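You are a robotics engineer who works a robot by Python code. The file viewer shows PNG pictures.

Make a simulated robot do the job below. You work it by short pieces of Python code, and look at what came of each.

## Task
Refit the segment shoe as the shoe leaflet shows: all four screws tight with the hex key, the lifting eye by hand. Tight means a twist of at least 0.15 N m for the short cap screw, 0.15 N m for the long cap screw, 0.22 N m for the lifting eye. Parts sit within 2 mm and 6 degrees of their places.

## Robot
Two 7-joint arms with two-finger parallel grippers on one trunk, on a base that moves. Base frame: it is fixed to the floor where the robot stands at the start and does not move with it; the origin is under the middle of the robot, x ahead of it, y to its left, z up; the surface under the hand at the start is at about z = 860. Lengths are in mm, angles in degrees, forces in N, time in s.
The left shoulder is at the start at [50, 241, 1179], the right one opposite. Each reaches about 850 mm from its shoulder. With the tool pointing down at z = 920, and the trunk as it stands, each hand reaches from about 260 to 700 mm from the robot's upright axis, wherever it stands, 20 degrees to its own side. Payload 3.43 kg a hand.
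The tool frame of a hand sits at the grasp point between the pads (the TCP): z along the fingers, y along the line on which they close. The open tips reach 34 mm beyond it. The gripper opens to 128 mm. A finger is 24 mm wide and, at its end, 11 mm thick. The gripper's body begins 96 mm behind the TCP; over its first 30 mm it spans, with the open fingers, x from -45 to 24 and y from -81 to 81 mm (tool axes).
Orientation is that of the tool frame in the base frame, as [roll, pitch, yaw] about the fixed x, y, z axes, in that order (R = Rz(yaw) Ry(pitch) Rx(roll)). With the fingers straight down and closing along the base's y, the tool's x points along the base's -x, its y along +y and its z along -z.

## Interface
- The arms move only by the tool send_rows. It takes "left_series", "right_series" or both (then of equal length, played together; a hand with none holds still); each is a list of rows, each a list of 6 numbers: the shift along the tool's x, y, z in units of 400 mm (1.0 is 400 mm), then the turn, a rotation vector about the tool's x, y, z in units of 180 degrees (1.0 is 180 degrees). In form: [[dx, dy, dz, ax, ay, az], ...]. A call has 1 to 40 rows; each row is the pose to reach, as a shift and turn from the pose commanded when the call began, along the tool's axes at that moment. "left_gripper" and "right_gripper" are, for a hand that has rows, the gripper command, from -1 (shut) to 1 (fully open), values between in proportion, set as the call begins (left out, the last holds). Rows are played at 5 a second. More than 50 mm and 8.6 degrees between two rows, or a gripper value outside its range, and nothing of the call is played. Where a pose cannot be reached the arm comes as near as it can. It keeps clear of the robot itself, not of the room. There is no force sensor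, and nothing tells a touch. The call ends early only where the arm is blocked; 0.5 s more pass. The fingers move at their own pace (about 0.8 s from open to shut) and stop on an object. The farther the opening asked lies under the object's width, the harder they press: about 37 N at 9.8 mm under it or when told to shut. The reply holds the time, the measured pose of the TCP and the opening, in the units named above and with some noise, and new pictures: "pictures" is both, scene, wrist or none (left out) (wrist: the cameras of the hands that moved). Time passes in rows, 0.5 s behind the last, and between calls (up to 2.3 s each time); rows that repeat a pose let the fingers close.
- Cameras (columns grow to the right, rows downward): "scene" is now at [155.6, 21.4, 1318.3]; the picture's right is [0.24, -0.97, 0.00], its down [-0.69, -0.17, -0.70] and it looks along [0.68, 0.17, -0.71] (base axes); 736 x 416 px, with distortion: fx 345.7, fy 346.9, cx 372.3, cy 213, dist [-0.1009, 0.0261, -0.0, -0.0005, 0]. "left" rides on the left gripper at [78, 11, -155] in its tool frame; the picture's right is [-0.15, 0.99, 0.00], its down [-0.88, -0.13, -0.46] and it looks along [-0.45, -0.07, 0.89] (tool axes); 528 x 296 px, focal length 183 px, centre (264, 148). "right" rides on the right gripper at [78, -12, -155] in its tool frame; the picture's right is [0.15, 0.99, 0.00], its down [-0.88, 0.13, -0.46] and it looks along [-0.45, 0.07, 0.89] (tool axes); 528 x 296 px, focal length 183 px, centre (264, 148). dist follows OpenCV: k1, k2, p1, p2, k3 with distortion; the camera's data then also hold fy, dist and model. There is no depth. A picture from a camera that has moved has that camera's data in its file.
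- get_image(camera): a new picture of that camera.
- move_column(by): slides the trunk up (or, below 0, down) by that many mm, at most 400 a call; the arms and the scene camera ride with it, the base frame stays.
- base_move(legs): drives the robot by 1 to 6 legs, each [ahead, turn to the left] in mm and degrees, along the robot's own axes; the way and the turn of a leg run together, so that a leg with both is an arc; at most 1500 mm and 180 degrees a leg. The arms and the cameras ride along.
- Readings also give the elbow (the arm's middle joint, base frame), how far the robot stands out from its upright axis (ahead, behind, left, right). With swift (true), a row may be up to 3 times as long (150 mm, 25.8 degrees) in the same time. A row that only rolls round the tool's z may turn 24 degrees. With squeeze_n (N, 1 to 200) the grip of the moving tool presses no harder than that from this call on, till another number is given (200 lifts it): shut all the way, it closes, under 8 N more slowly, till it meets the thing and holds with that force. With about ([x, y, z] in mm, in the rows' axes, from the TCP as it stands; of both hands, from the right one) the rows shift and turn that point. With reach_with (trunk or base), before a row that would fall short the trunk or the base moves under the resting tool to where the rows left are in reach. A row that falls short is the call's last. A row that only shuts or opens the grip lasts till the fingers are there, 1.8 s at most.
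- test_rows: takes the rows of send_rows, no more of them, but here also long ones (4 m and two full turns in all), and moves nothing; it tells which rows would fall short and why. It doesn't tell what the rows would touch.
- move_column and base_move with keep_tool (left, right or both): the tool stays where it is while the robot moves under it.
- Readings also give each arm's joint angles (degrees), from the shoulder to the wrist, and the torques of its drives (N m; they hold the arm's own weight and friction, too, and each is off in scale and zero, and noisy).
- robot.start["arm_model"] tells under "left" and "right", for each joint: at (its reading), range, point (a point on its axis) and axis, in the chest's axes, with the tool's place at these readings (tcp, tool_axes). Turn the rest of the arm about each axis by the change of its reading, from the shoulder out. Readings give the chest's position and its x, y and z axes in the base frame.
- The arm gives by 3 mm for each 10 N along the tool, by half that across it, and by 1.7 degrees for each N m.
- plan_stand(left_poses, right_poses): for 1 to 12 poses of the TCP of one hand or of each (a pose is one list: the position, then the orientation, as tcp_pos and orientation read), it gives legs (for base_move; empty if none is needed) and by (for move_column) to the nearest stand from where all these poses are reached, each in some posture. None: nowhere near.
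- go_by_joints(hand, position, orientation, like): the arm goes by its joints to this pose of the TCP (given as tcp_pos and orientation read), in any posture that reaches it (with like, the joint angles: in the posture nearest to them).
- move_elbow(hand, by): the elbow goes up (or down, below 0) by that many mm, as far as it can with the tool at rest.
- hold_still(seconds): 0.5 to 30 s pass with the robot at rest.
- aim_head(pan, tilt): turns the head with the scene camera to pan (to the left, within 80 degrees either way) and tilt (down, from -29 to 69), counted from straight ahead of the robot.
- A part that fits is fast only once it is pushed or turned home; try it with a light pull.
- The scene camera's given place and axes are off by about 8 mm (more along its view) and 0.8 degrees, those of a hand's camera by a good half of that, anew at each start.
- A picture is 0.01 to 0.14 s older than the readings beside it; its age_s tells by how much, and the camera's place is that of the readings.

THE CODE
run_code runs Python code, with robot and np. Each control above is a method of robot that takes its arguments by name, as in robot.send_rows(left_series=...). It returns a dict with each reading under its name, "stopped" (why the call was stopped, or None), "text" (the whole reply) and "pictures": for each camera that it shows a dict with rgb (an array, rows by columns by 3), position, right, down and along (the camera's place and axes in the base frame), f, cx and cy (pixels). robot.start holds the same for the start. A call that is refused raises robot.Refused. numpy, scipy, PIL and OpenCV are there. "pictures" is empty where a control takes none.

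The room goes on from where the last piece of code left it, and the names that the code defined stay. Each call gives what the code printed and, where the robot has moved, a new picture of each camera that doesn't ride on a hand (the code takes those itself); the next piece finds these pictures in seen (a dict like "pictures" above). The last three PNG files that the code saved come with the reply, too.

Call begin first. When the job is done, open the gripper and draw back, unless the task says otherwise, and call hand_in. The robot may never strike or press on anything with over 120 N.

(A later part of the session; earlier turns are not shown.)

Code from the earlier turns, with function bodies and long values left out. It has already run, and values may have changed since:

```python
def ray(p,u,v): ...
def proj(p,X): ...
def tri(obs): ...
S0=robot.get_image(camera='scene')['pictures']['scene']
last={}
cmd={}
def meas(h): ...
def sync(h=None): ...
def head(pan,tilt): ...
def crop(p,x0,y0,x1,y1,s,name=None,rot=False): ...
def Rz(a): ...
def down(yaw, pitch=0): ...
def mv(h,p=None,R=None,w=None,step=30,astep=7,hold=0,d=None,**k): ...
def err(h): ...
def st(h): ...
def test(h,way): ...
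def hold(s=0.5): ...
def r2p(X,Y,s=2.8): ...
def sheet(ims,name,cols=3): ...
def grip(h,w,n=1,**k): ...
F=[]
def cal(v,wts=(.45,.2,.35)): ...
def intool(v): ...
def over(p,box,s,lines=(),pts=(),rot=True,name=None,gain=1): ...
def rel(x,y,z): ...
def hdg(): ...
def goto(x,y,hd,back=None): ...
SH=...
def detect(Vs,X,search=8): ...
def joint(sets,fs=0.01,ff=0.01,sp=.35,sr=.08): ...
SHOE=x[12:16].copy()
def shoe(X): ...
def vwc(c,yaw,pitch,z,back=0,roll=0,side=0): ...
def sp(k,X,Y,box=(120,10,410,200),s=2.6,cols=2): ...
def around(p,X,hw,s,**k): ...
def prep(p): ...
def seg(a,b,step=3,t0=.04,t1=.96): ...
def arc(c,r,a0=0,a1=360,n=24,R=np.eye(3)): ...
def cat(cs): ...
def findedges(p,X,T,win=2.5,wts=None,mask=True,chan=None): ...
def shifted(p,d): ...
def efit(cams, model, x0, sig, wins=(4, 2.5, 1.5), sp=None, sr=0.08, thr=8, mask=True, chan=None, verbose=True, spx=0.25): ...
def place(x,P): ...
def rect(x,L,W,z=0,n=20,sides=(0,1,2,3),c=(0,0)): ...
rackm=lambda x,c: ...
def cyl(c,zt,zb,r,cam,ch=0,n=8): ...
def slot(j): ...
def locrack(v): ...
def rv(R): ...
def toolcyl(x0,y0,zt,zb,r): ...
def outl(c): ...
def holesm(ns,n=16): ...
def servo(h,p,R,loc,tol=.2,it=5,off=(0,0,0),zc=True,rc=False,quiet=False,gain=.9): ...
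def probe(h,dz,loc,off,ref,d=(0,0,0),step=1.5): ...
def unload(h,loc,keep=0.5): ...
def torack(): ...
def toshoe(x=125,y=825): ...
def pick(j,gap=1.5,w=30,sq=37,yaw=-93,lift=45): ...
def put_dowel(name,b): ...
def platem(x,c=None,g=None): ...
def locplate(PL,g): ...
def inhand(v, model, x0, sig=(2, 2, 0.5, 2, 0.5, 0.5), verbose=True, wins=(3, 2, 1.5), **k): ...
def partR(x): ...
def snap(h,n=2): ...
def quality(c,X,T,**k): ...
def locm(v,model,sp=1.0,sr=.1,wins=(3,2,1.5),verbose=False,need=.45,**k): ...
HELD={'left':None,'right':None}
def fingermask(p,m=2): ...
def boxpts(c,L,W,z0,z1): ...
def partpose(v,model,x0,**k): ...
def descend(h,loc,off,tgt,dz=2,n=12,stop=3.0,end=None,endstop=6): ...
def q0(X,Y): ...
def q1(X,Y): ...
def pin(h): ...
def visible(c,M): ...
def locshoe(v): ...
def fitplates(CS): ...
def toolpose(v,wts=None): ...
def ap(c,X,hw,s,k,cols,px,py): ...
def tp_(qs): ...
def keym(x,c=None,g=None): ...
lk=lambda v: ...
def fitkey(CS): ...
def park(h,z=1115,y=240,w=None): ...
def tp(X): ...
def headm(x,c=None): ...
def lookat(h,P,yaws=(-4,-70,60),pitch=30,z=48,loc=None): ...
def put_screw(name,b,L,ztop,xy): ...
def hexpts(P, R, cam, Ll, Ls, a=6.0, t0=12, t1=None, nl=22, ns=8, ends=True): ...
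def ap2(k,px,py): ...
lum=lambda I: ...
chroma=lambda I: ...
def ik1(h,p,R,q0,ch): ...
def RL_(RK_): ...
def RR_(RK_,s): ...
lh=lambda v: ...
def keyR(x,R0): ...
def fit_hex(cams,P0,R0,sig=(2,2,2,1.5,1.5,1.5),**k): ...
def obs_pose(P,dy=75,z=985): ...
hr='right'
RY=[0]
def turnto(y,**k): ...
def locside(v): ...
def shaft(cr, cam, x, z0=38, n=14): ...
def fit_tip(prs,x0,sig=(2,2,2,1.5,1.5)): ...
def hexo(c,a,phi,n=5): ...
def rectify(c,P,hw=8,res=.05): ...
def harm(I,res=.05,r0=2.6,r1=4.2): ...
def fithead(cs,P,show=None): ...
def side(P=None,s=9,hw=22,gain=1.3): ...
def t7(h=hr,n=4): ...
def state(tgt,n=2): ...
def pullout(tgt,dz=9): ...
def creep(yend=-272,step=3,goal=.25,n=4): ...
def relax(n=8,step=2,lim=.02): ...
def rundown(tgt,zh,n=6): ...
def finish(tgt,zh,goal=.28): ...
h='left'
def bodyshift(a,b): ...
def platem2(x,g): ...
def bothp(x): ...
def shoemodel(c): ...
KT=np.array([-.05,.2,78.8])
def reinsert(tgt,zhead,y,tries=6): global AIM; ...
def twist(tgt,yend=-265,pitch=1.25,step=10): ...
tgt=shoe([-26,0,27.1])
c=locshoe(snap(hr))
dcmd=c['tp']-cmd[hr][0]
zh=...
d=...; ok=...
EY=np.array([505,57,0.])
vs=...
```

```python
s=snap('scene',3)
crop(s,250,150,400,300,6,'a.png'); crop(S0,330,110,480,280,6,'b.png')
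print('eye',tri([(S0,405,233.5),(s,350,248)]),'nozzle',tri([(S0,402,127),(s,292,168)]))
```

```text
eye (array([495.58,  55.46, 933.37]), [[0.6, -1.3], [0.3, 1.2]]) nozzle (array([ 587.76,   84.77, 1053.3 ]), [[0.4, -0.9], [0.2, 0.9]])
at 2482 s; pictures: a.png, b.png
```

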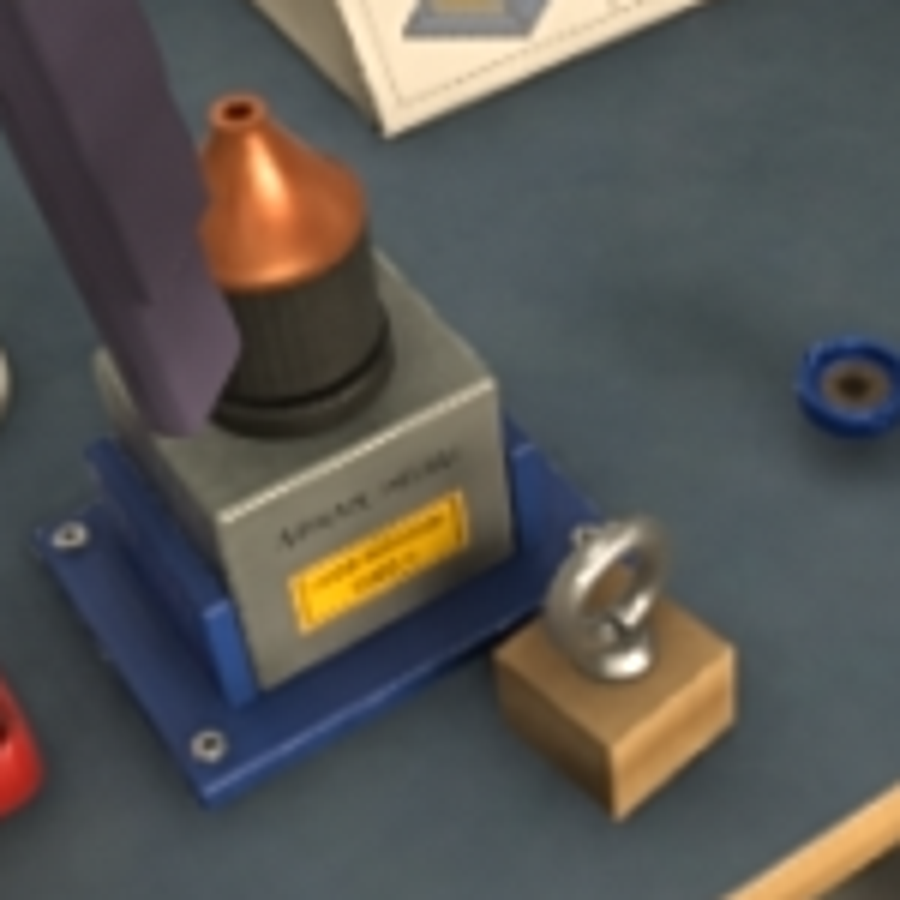

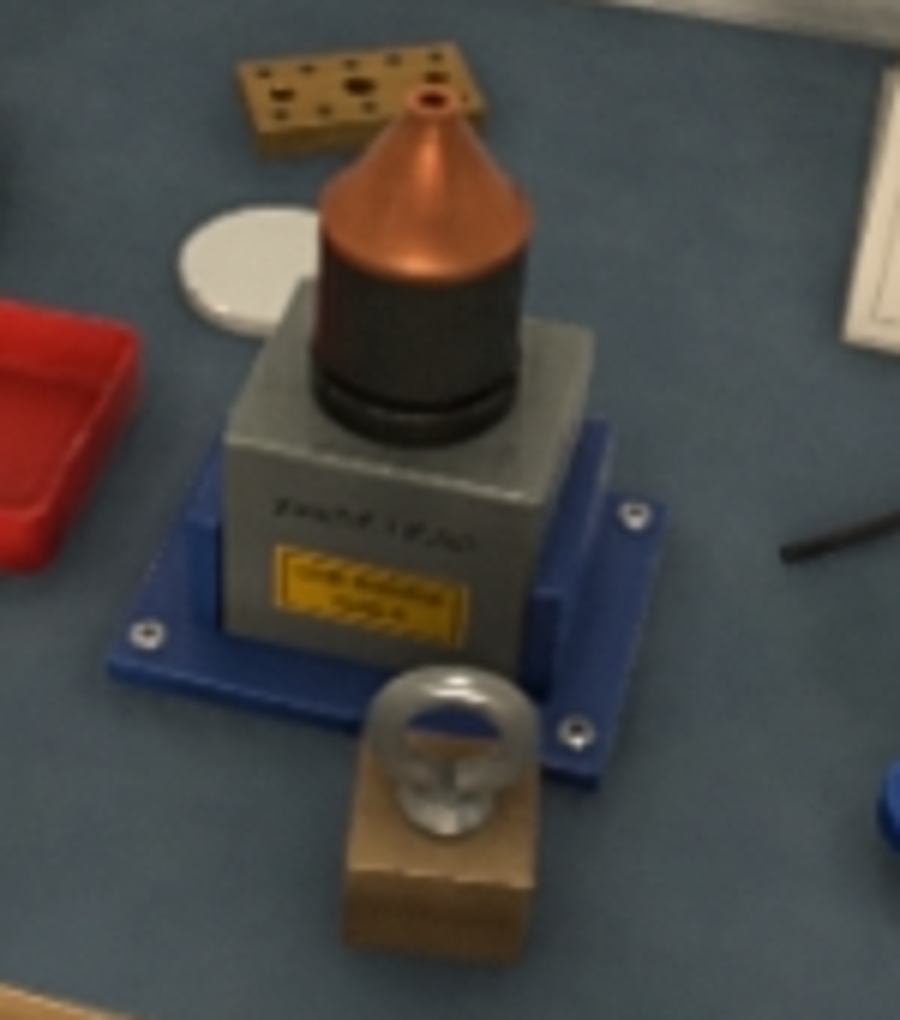

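```python
ct=intool(F[-1])
for q in[(372,297),(1150,212),(272,182),(1235,92)]:
    o,d=ray(ct,*r2p(*q)); print('body corner',o+d*(24-o[0])/d[0])
EY=np.array([495,55,0.])
vs=[vwc(EY,-40,20,1085,70),vwc(EY,-35,28,1010,10),vwc(EY,10,28,1005,10),vwc(EY,10,55,990,35),vwc(EY,45,30,1005,15)]
test(h,vs)
mv(h,[440,110,1110],down(-45,15),w=24,step=20)
VE=[]
for p,R in vs:
    mv(h,p,R,step=15);hold(1);VE.append(snap(h,4));st(h)
CE=[cal(v) for v in VE]
sheet([around(c,[497,55,915],55,4.5,gain=1.2) for c in CE]+[crop(VE[3],130,20,400,290,495/270,rot=True)],'a.png',3)
```

```text
body corner [ 24.    62.49 -97.73]
body corner [ 24.   -63.56 -97.82]
body corner [  24.     61.35 -117.94]
body corner [  24.    -60.31 -117.91]
every row is in reach
left pos [ 441.6   99.5 1083.7] ori [-179.7, 20.0, 140.1] open 24.2 err [ 0.22 -0.5  -1.3  -0.22  0.18 -0.  ] q [118.1, 34.8, -102.3, 122.8, 91.9, -84.9, 101.3] t 2485.2
left pos [ 488.1   59.8 1010.2] ori [-179.7, 28.1, 145.1] open 24.2 err [ 1.29 -0.94  0.2  -0.27  0.07 -0.04] q [109.9, 31.3, -112.4, 118.6, 71.8, -79.5, 109.5] t 2488.5
left pos [ 486.8   52.3 1006.3] ori [179.9, 28.0, -170.0] open 24.2 err [ 1.65 -0.96  1.3   0.09  0.02  0.05] q [106.1, 16.4, -110.5, 97.2, 86.9, -95.2, 142.9] t 2491.3
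left pos [461.1  47.2 990.2] ori [-180.0, 54.9, -169.7] open 24.2 err [ 0.57 -1.72  0.2  -0.02  0.1   0.3 ] q [102.3, -5.4, -121.5, 88.8, 81.0, -108.4, 154.9] t 2493.5
left pos [ 485.6   43.1 1005.8] ori [-179.7, 30.0, -134.6] open 24.2 err [ 1.21 -1.29  0.8  -0.18 -0.18  0.25] q [103.4, 7.3, -112.8, 74.9, 99.9, -102.5, 162.9] t 2496.3
at 2496 s; pictures: scene, a.png
```

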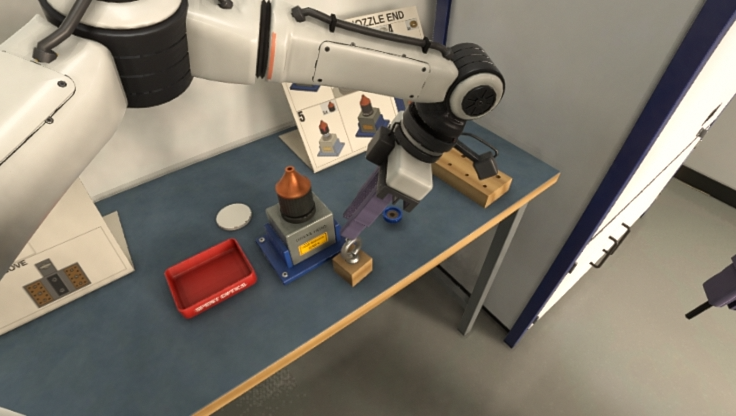

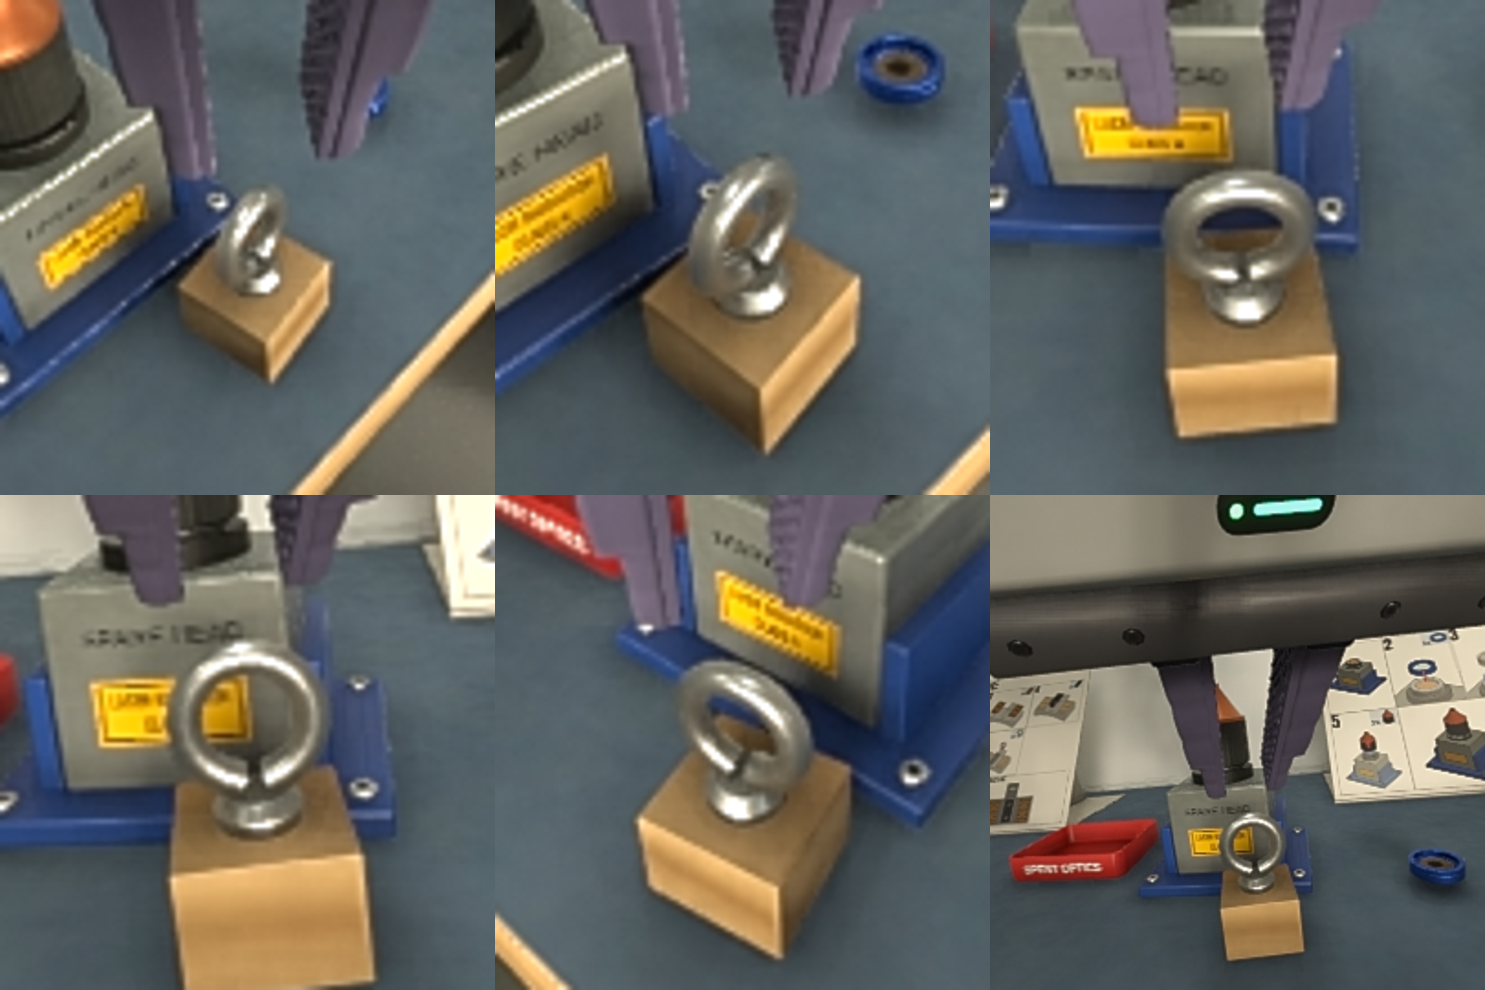

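```python
def te(qs): return tri([(CE[k],*ap(CE[k],[497,55,915],55,4.5,k,3,*q)) for k,q in qs])
nl,e=te([(0,(268,326)),(1,(761,388)),(2,(1167,369)),(3,(171,874)),(4,(638,818))]);print(nl,e)
nr,e=te([(0,(332,262)),(1,(860,277)),(2,(1337,360)),(3,(363,853)),(4,(780,886))]);print(nr,e)
fl_,e=te([(0,(179,287)),(1,(641,299)),(3,(176,785))]);print(fl_,e)
rc,e=te([(0,(251,229)),(1,(743,227)),(2,(1238,226)),(3,(249,717)),(4,(745,727))]);print(rc,e)
yw=np.degrees(np.arctan2(*(fl_-nl)[1::-1]));cen=(nr+fl_)/2;print(yw,cen)
BLK,CE2=efit(CE,lambda x,c:rect(x,x[4],x[4],n=14,sides=(1,0,2)),[*cen,yw,np.linalg.norm(nl-nr)],[3,3,3,3,3],sp=.5)
def torus(C_,R_,Rr,r,cam,n=36,a0=-55,a1=235,inner=True):
    # ring in the plane of R_[:,1],R_[:,2]; normal R_[:,0]
    t=np.radians(np.linspace(a0,a1,n));rad_=np.outer(np.cos(t),R_[:,1])+np.outer(np.sin(t),R_[:,2]);T=-np.outer(np.sin(t),R_[:,1])+np.outer(np.cos(t),R_[:,2])
    P=C_+Rr*rad_;d=cam['position']-P;N=np.cross(T,d);N/=np.linalg.norm(N,axis=1)[:,None];N*=np.sign((N*rad_).sum(1))[:,None]
    return (np.r_[P+r*N,P-r*N],np.r_[T,T]) if inner else (P+r*N,T)
EYE,_=efit(CE2[2:],lambda x,c:torus(x[:3],Rz(x[3]),x[4],x[5],c),[*rc,10,18,4.8],[2,2,2,8,2,1],wins=(2.5,1.5))
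EYE,_=efit(CE2,lambda x,c:torus(x[:3],Rz(x[3]),x[4],x[5],c,inner=False),EYE,[2,2,2,8,.2,0],wins=(2,1.5))
def near_arc(c0,r,cam,hw=80):
    d=cam['position']-c0;a=np.degrees(np.arctan2(d[1],d[0]));return arc(c0,r,a-hw,a+hw,14)
x,_=efit(CE2,lambda x,c:near_arc(x[:3],x[3],c),[*BLK[:3],12],[1,1,1,2],wins=(2.5,1.5));print('collar',x)
sheet([around(c,[497,55,915],45,5.5,gain=1.2,pts=[rect(BLK,BLK[4],BLK[4],n=8)[0],torus(EYE[:3],Rz(EYE[3]),*EYE[4:],c,n=18)[0],near_arc(x[:3],x[3],c)[0]]) for c in CE2]+[crop(VE[0],230,60,420,250,495/190,rot=True)],'a.png',3)
```

```text
[470.08  72.73 896.17] [[0.1, -2.6], [-0.6, 0.7], [-1.1, 0.1], [-0.8, 1.7], [-0.4, 0.9]]
[474.42  26.16 894.6 ] [[0.5, 0.4], [-0.2, -0.3], [-0.2, 0.3], [-0.1, 0.2], [0.6, -0.8]]
[516.4   79.28 894.08] [[0.3, 0.1], [-0.4, -0.4], [-0.1, 0.2]]
[497.26  52.46 922.51] [[0.5, -0.7], [-0.3, 0.5], [-0.7, -0.7], [-0.3, 0.5], [0.2, 0.6]]
8.040698805976817 [495.41  52.72 894.34]
fit [496.73  52.78 894.12   6.14  48.07] sd [0.43 0.25 0.52 0.13 0.13] n 208 rms px 0.17
fit [495.8   51.78 924.97   6.54  17.26   3.91] sd [0.12 0.07 0.13 0.33 0.05 0.03] n 203 rms px 0.38
fit [497.03  52.56 922.76   4.71  17.95   3.91] sd [0.1  0.06 0.13 0.29 0.06] n 160 rms px 0.35
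fit [496.25  52.65 897.08  11.91] sd [0.15 0.08 0.17 0.11] n 68 rms px 0.22
collar [496.25  52.65 897.08  11.91]
at 2496 s; pictures: a.png
```

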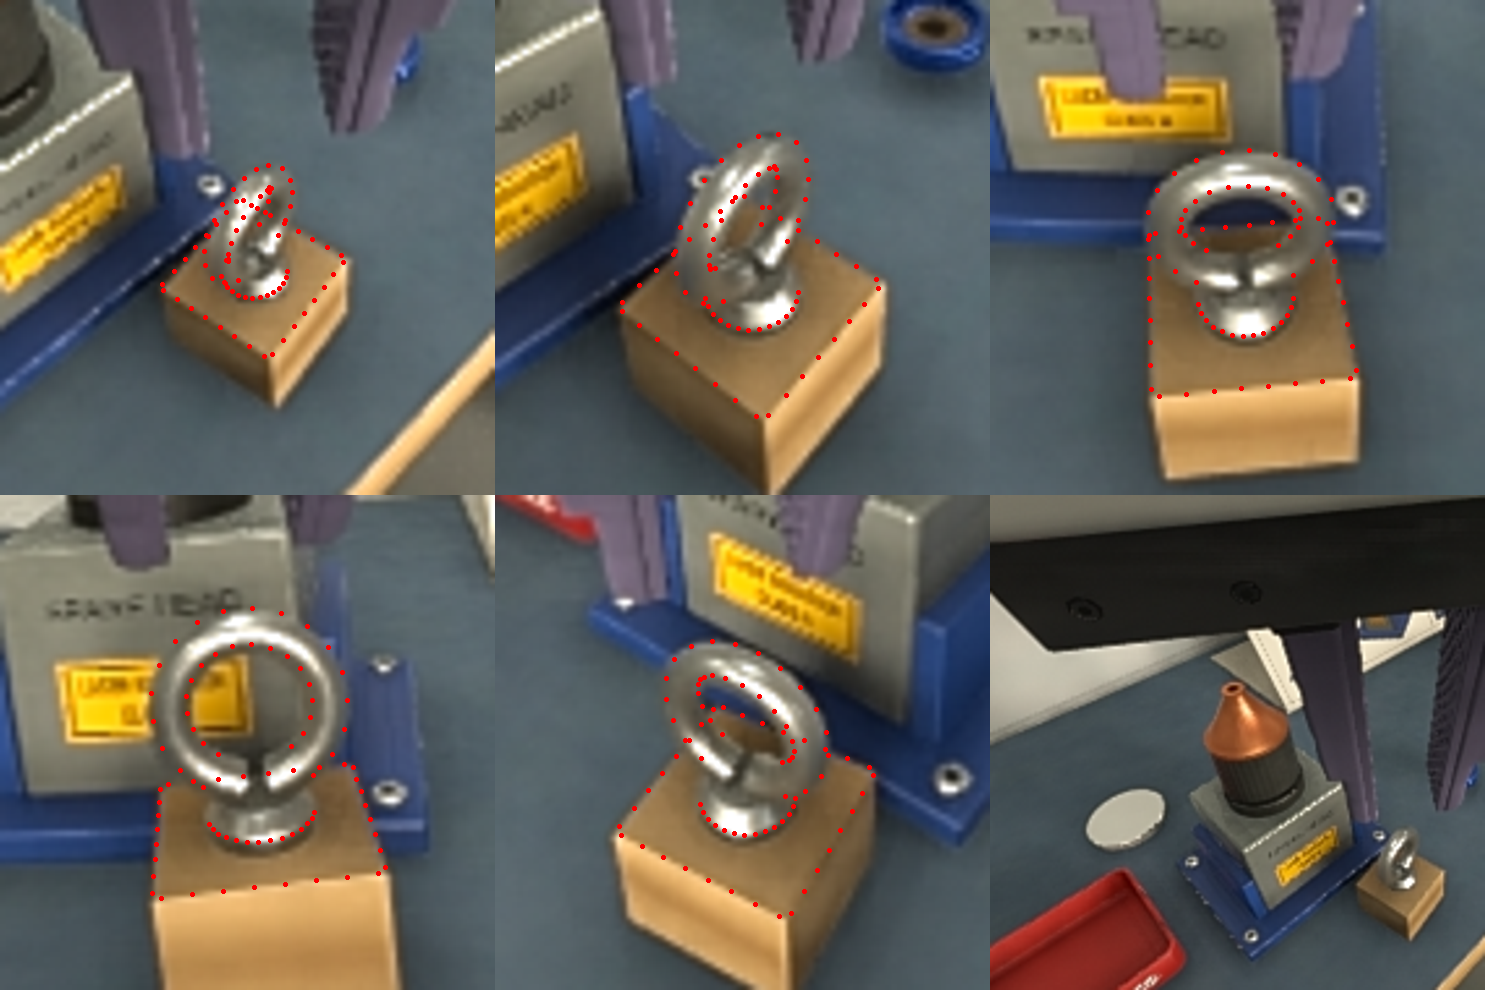

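```python
NZ,e=tri([(CE[0],326.6,175.4),(S0,402,126.2),(s,289.2,168)]);print('nozzle tip',NZ,e,'in eye axes',Rz(-6.1)@(NZ-[496.7,52.8,0]))
BLK[2]=894; ez=922.5; Rp=down(BLK[3]-90); ep=np.r_[BLK[:2],ez]
def blkm(c): return rect(BLK,BLK[4],BLK[4],n=16)
le=lambda v:locm(v,blkm,sp=.7,need=.3,wins=(2.5,1.5))
mv(h,[470,55,1030],down(0,15),step=15); mv(h,[480,53,1030],Rp,step=15); mv(h,ep+[0,0,72],w=26,step=10); hold(1); st(h)
c=servo(h,ep+[0,0,70],Rp,le,tol=.7,it=2,gain=.7,rc=True);print(c['q'])
ims=[around(c,ep,45,7,pts=[blkm(c)[0]])]
sheet(ims,'a.png',1); head(15,40)
```

```text
nozzle tip [ 597.47   86.26 1045.66] [[0.6, 2.7], [0.3, 0.9], [-0.4, 2.3]] in eye axes [ 103.75   22.56 1045.66]
left pos [497.9  53.  994.8] ori [179.9, 0.1, 96.6] open 26.0 err [ 1.17  0.22  0.3  -0.09 -0.11  0.46] q [99.1, 33.3, -100.7, 94.0, 97.2, -83.8, 31.2] t 2503.3
  servo e [-2.74  0.84 -2.01] rot [ 0.16  0.07 -0.3 ] true-cmd [ 2.74 -0.84  0.01]
  servo e [-0.38  0.49 -0.24] rot [ 0.06  0.1  -0.33] true-cmd [ 2.3  -1.08 -0.35]
(44, 46)
at 2506 s; pictures: scene, a.png
```

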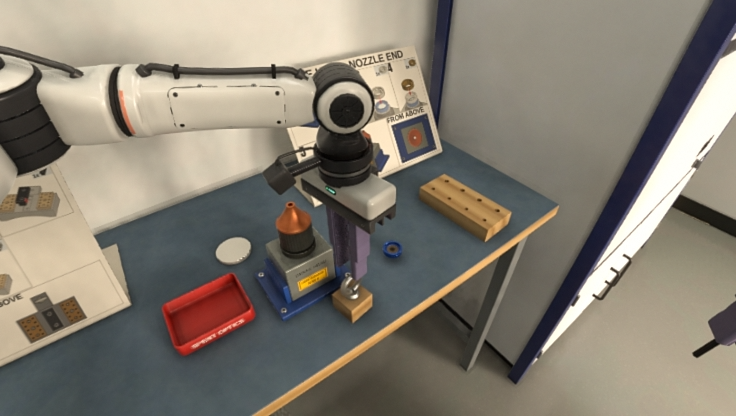

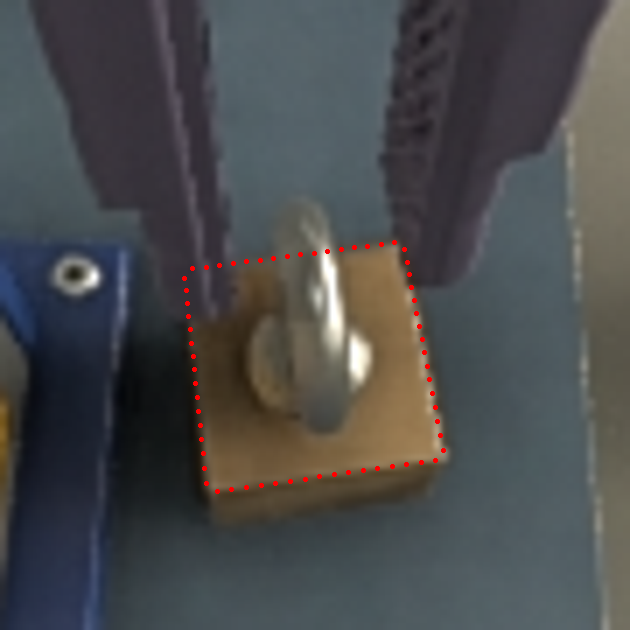

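```python
mv(h,d=[0,0,-30],step=5);hold(.5);c=le(snap(h));print(c['tp']-ep,c['tp']-cmd[h][0],c['q'])
mv(h,d=[0,0,-21],step=4)
c=servo(h,ep+[0,0,18.7],Rp,le,tol=.5,it=4,gain=.5);print(c['q'],meas(h)[0])
ims=[around(c,ep,40,6,pts=[blkm(c)[0]])]
print(grip(h,0,squeeze_n=37));hold(.5);c=le(snap(h));be=c['tR'].T@(BLK[:3]-c['tp']);print('block face in tool',be,c['tp']-cmd[h][0]);ims.append(around(c,ep,40,6,pts=[blkm(c)[0]]))
mv(h,d=[0,0,40],step=4);hold(.5);v=snap(h,3);c=le(v);ims.append(around(c,ep,40,6,pts=[blkm(c)[0]]));st(h)
sheet(ims,'a.png',3)
```

```text
[ 0.34 -0.59 40.35] [ 2.25 -1.18 -0.24] (35, 38)
  servo e [-0.33  0.53 -0.43] rot [ 0.07  0.04 -0.3 ] true-cmd [ 2.25 -1.12 -0.47]
  servo e [-0.55  0.54 -0.27] rot [ 0.06  0.04 -0.32] true-cmd [ 2.63 -1.4  -0.62]
  servo e [-0.53  0.57 -0.2 ] rot [ 0.05  0.04 -0.31] true-cmd [ 2.88 -1.7  -0.7 ]
  servo e [-0.49  0.52 -0.51] rot [ 0.07  0.05 -0.31] true-cmd [ 3.11 -1.93 -0.38]
  servo e [ 0.31 -0.1  -0.72] rot [ 0.08  0.08 -0.28] true-cmd [ 2.56 -1.57  0.08]
(28, 31) [496.9  52.7 942.1]
9.5
block face in tool [ 0.06  0.28 47.36] [ 2.54 -1.7  -0.48]
left pos [496.1  52.2 981.9] ori [179.9, 0.1, 96.6] open 9.5 err [ 2.24 -2.25  0.06 -0.09 -0.11  0.46] q [97.8, 33.2, -101.1, 94.6, 95.9, -82.6, 31.9] t 2518.3
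at 2518 s; pictures: scene, a.png
```

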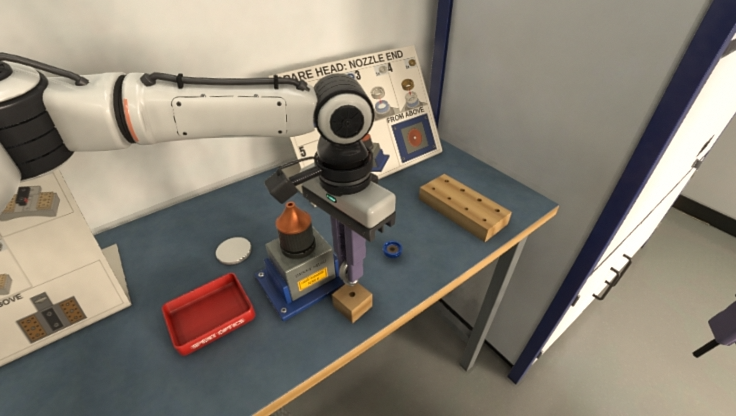

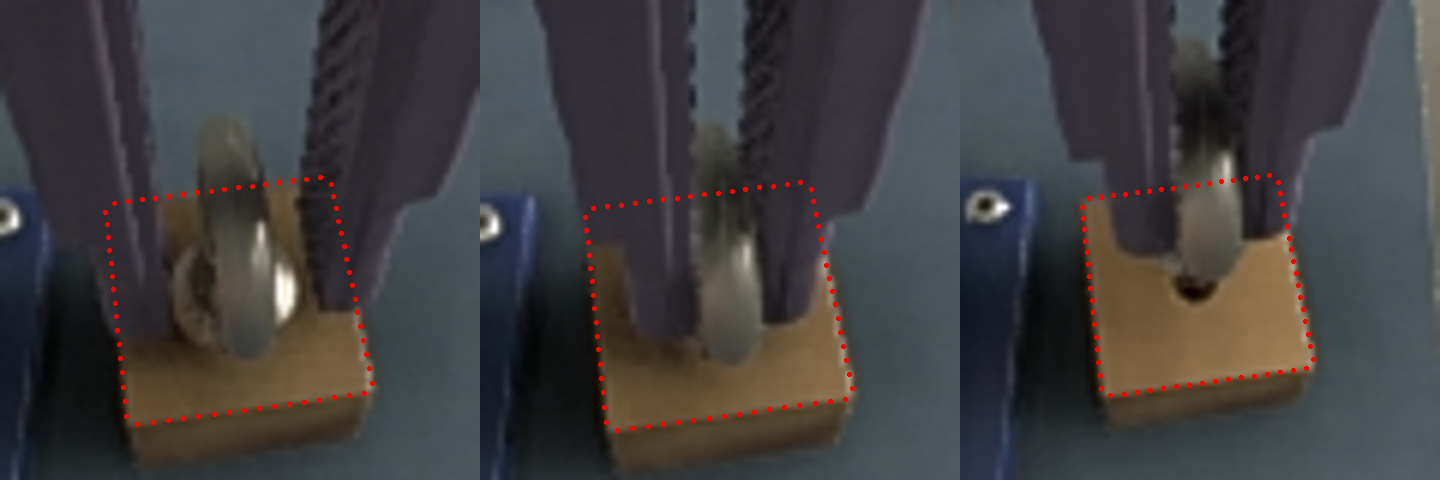

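```python
mv(h,[470,60,1060],step=15); mv(h,[440,120,1115],down(-60,10),step=20); park(h)
goto(145,740,-3.4,back=1); pin(h)
mv(h,rel(450,60,1110),down(hdg()+80,0)); hold(.5); head(5,40); s=snap('scene',4)
p,R=meas(h); u,v=proj(s,tp([0,0,35]))
over(s,(u-40,v-45,u+40,v+35),11,pts=[tp([[12,15.7,34],[-12,15.7,34],[12,-15.7,34],[-12,-15.7,34]]),tp([[0,0,be[2]+k] for k in(-28.5,0,10,15,20,25)])],rot=False,name='b.png',gain=1.3)
```

```text
legs [[0.0, -42.2], [-377.8, 0.0], [0.0, 93.8]]
base [145.4, 742.2, -3.2] t 2531.0
at 2536 s; pictures: scene, b.png
```

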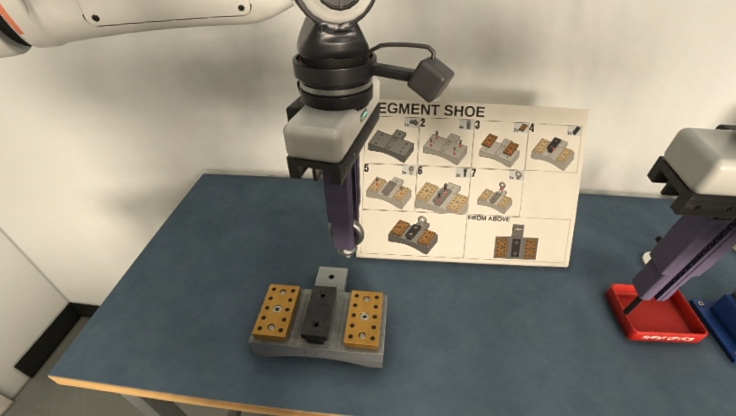

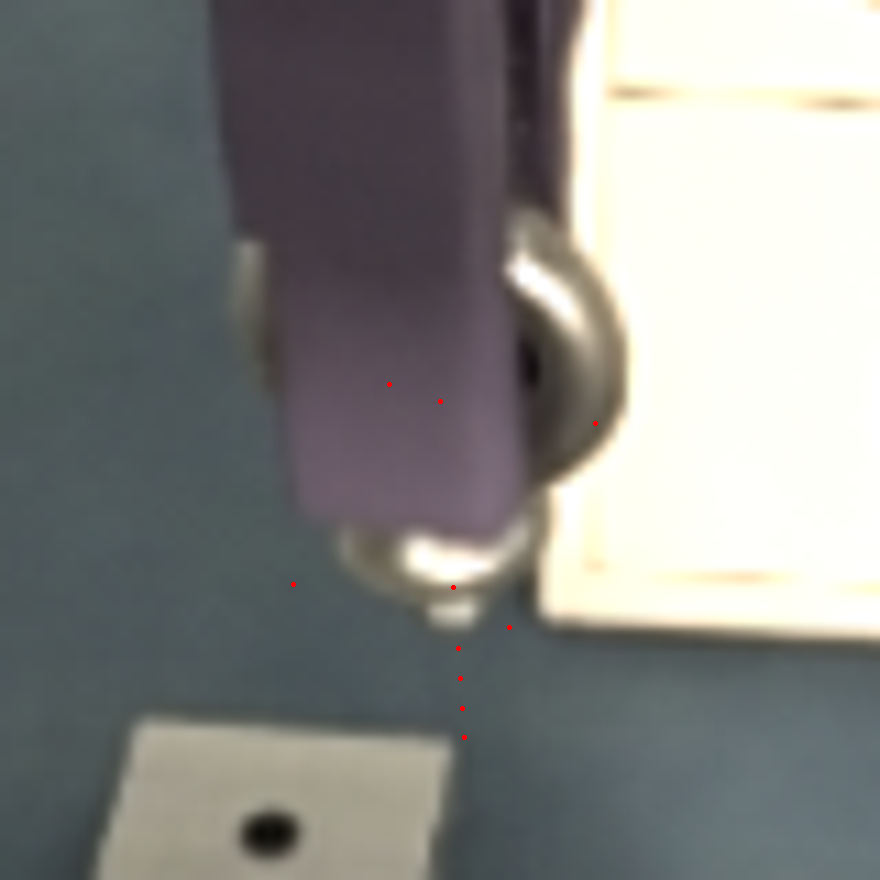

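```python
HELD[h]=[boxpts([0,0],46,10,-4,42),boxpts([0,0],25,25,40,48),boxpts([0,0],10,10,48,64)]
OPEN=[]; tgt=shoe(SH['E']); off=np.array([be[0],.1,be[2]]); LY=[90]
mv(h,tgt+[0,0,150],down(90),step=20); mv(h,tgt+[0,0,off[2]+30],step=10); hold(1); st(h)
c=servo(h,tgt+[0,0,28],down(90),locshoe,off=off,tol=.6,it=3,gain=.7,rc=True); print(c['q'])
mv(h,d=[0,0,-9],step=3)
c=servo(h,tgt+[0,0,19],down(90),locshoe,off=off,tol=.35,it=8,gain=.45)
over(c,(110,20,400,200),4.5,pts=[shoemodel(c)[0]],name='b.png')
c,dep,b0=descend(h,locshoe,off,tgt,dz=1.5,stop=2.0,n=14)
around(c,tgt,40,9,name='a.png')
```

```text
left pos [689.2 820.2 972.8] ori [180.0, -0.2, -90.1] open 9.5 err [-0.66 -0.83  1.58 -0.2   0.   -0.1 ] q [100.1, 20.8, -109.4, 76.4, 103.3, -77.0, 145.6] t 2540.8
  servo e [ 0.95 -0.29 -1.97] rot [ 0.19 -0.2   0.03] true-cmd [-0.68  0.5  -0.03]
  servo e [-0.04 -0.3  -0.62] rot [ 0.2  -0.12  0.02] true-cmd [-0.43  0.74 -0.01]
  servo e [-0.05 -0.34 -0.66] rot [ 0.2  -0.14  0.02] true-cmd [-0.37  0.98  0.47]
  servo e [-0.17 -0.37 -0.18] rot [ 0.2  -0.13  0.02] true-cmd [-0.22  1.25  0.45]
(340, 363)
  servo e [ 0.24 -0.13  0.4 ] rot [ 0.22 -0.2   0.01] true-cmd [-0.58  1.02 -0.13]
  tip-ref [-0.17  0.06 17.32] true-cmd [-0.5   0.95  0.09] meas-cmd [-0.96  1.12 -0.05] rot [-0.22  0.2  -0.01] open 9.5 tq [15.08, 0.15, 5.54, -1.03]
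  tip-ref [-0.17  0.05 15.85] true-cmd [-0.5   0.93  0.12] meas-cmd [-0.36  1.32  0.55] rot [-0.21  0.2  -0.02] open 9.5 tq [15.28, 0.0, 5.46, -1.16]
  tip-ref [-0.2   0.02 14.34] true-cmd [-0.52  0.92  0.11] meas-cmd [0.24 1.22 0.15] rot [-0.23  0.21 -0.03] open 9.5 tq [15.19, 0.11, 5.38, -1.02]
  tip-ref [-0.07  0.12 12.95] true-cmd [-0.38  1.01  0.22] meas-cmd [-0.26  0.22  0.15] rot [-0.21  0.23  0.02] open 9.5 tq [15.12, -0.14, 5.39, -1.09]
  tip-ref [-0.04  0.09 11.54] true-cmd [-0.38  0.96  0.31] meas-cmd [0.24 0.22 0.75] rot [-0.19  0.19 -0.01] open 9.5 tq [15.19, 0.18, 5.38, -1.01]
  tip-ref [-0.03  0.07 10.04] true-cmd [-0.39  0.93  0.32] meas-cmd [ 0.14 -0.28 -0.95] rot [-0.18  0.17 -0.03] open 9.5 tq [15.03, 0.3, 5.4, -0.83]
  tip-ref [-0.    0.16  8.62] true-cmd [-0.37  1.04  0.39] meas-cmd [-0.16 -0.18  0.05] rot [-0.2   0.17  0.02] open 9.5 tq [15.26, -0.08, 5.32, -0.93]
  tip-ref [0.08 0.04 7.23] true-cmd [-0.25  0.9   0.5 ] meas-cmd [0.94 0.42 0.45] rot [-0.18  0.21  0.01] open 9.5 tq [15.13, 0.37, 5.33, -1.02]
  tip-ref [-0.1   0.24  5.84] true-cmd [-0.4   1.06  0.61] meas-cmd [-0.56  1.82  1.15] rot [-0.13  0.24  0.01] open 9.6 tq [15.21, 0.08, 5.45, -1.11]
  tip-ref [-0.1   0.25  5.86] true-cmd [-0.42  1.07  2.13] meas-cmd [-0.56  1.82  2.65] rot [-0.14  0.21  0.01] open 9.6 tq [13.74, 0.36, 4.57, -0.82]
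height 5.86 push 2.26
at 2556 s; pictures: scene, b.png, a.png
```

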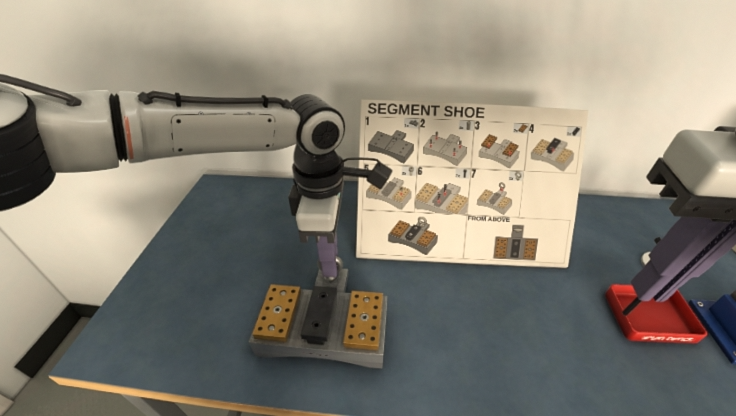

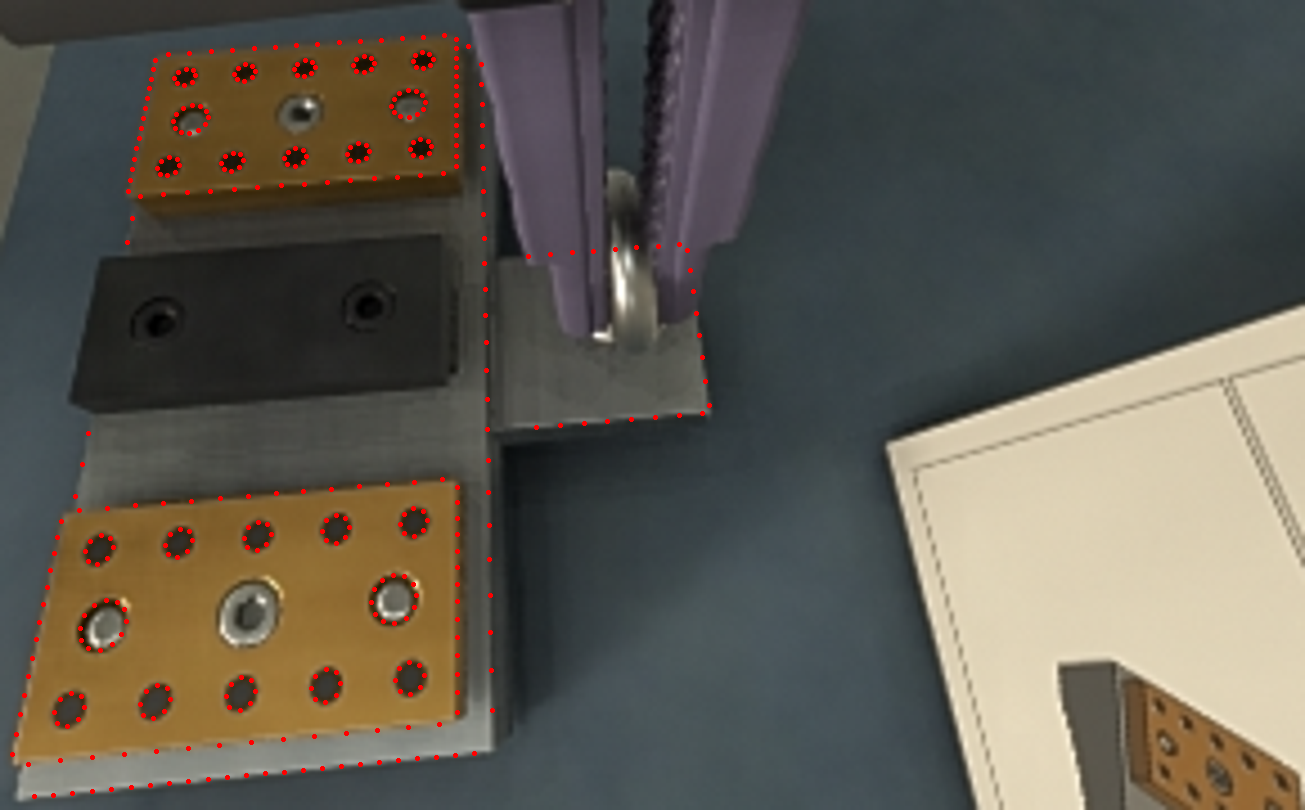

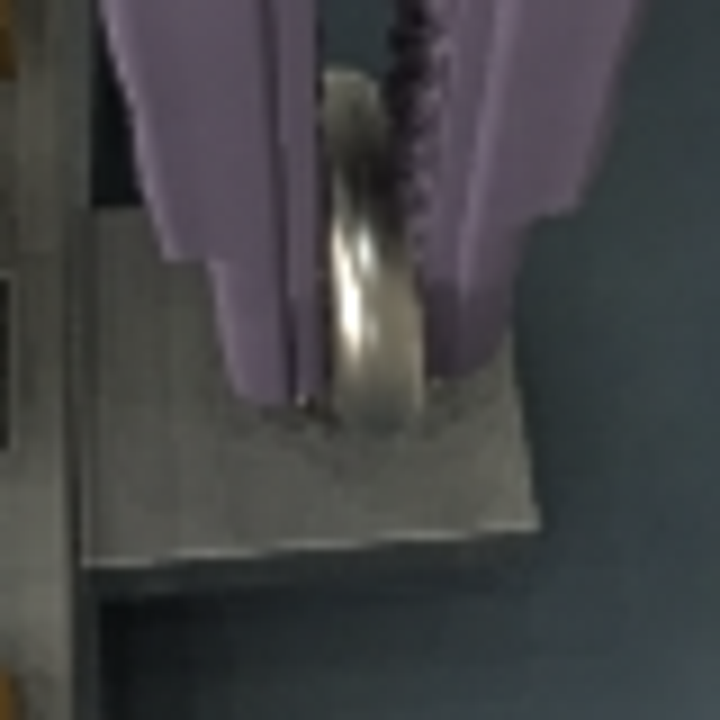

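```python
import inspect
hold(.5);v=snap(h);c=locshoe(v)
print('collar-tgt',c['tp']+c['tR']@off-tgt,'true-cmd',c['tp']-cmd[h][0]);st(h)
print('t7',t7(h,6), last["left joints allow a turn about the tool's z of"])
from PIL import Image
Image.fromarray(v['rgb'].astype('uint8')).resize((1584,888),Image.LANCZOS).save('a.png')
```

```text
collar-tgt [-0.09  0.24  5.85] true-cmd [-0.41  1.07  2.13]
left pos [689.9 822.2 947.6] ori [180.0, -0.1, -90.1] open 9.6 err [-0.56  1.82  2.65 -0.1   0.   -0.1 ] q [97.5, 20.3, -110.0, 75.5, 101.6, -75.0, 145.6] t 2556.0
t7 0.165 [310.0, -40.0]
at 2559 s; pictures: scene, a.png
```

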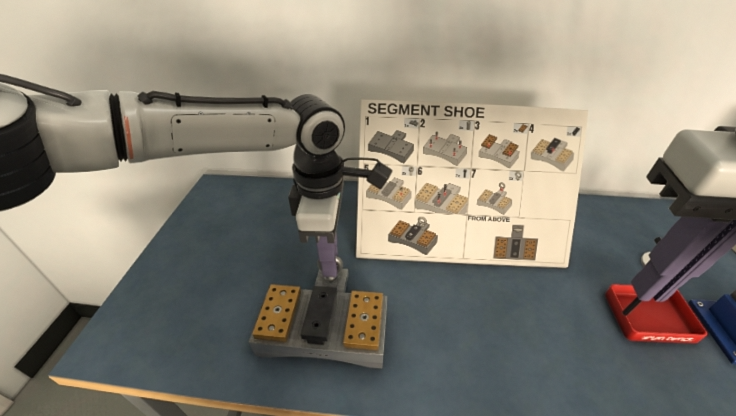

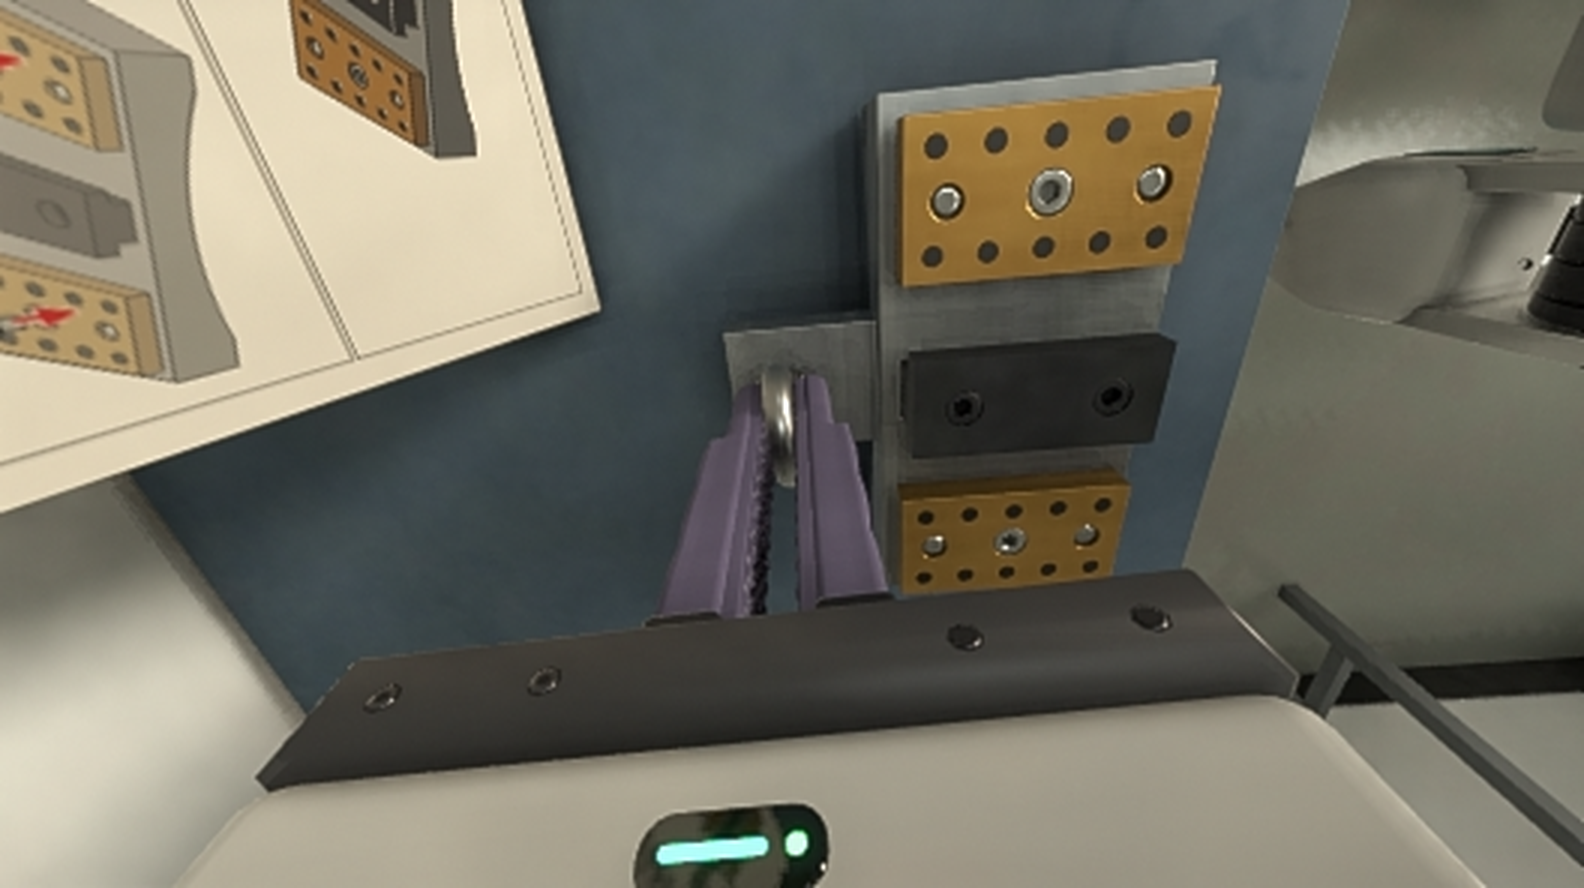

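```python
def estate():
    hold(.5);v=snap('left');c=locshoe(v)
    print('yaw',LY[0],'collar-tgt',c['tp']+c['tR']@off-tgt,'true-cmd',c['tp']-cmd['left'][0],'meas-cmd',err('left')[:3],'rot',rv(c['tR']@cmd['left'][1].T),'open',last['left_opening'],'q7',last['left_joint angles'][6]);return c,v
def etwist(yend=-90,pitch=1.5,step=10,lim=-.12):
    tqs=[]
    while LY[0]>yend+.1:
        dy=min(step,LY[0]-yend);LY[0]-=dy
        mv('left',cmd['left'][0]-[0,0,pitch*dy/360],down(LY[0]),astep=8)
        tq=last['left_joint torques'][6];tqs.append(tq)
        if tq<lim: print('torque',np.round(tqs,2).tolist());return True
    print('torque',np.round(tqs,2).tolist(),'mean %.3f'%np.mean(tqs));return False
etwist(0);c,v=estate()
Image.fromarray(v['rgb'].astype('uint8')).resize((1584,888),Image.LANCZOS).save('a.png')
```

```text
torque [0.06, 0.06, 0.07, 0.06, 0.09, 0.07, 0.11, 0.08, 0.09] mean 0.077
yaw 0 collar-tgt [0.25 0.03 5.66] true-cmd [-0.25  0.61  2.3 ] meas-cmd [-0.66  1.82  2.63] rot [-0.03  0.04 -0.16] open 9.6 q7 56.0
at 2566 s; pictures: scene, a.png
```

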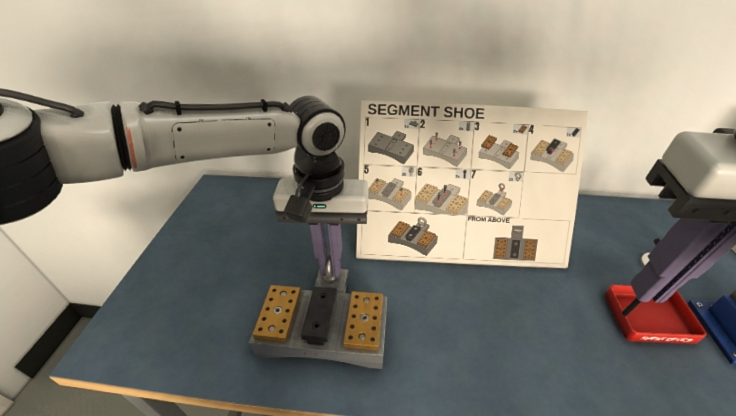

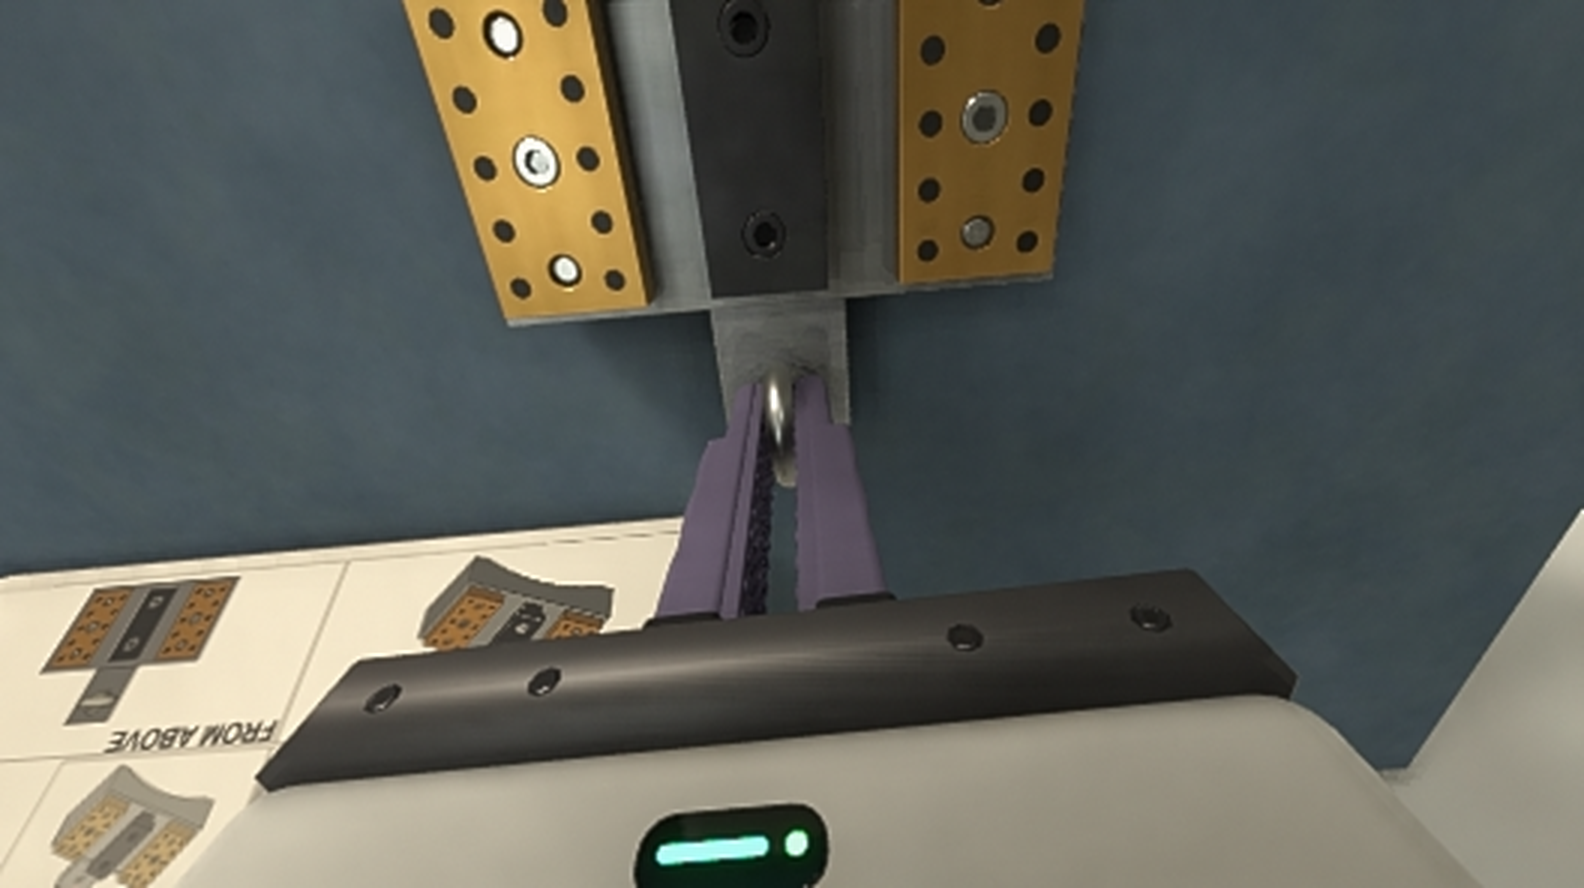

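```python
etwist(-90,lim=-.05);c,v=estate()
Image.fromarray(v['rgb'].astype('uint8')).resize((1584,888),Image.LANCZOS).save('a.png')
```

```text
torque [0.07, 0.07, 0.07, 0.08, 0.08, 0.08, 0.08, 0.08, 0.08] mean 0.077
yaw -90 collar-tgt [ 0.36 -0.24  5.29] true-cmd [-0.24  0.12  2.31] meas-cmd [-0.26 -0.28  2.6 ] rot [ 0.28  0.13 -0.12] open 9.6 q7 -33.5
at 2573 s; pictures: scene, a.png
```

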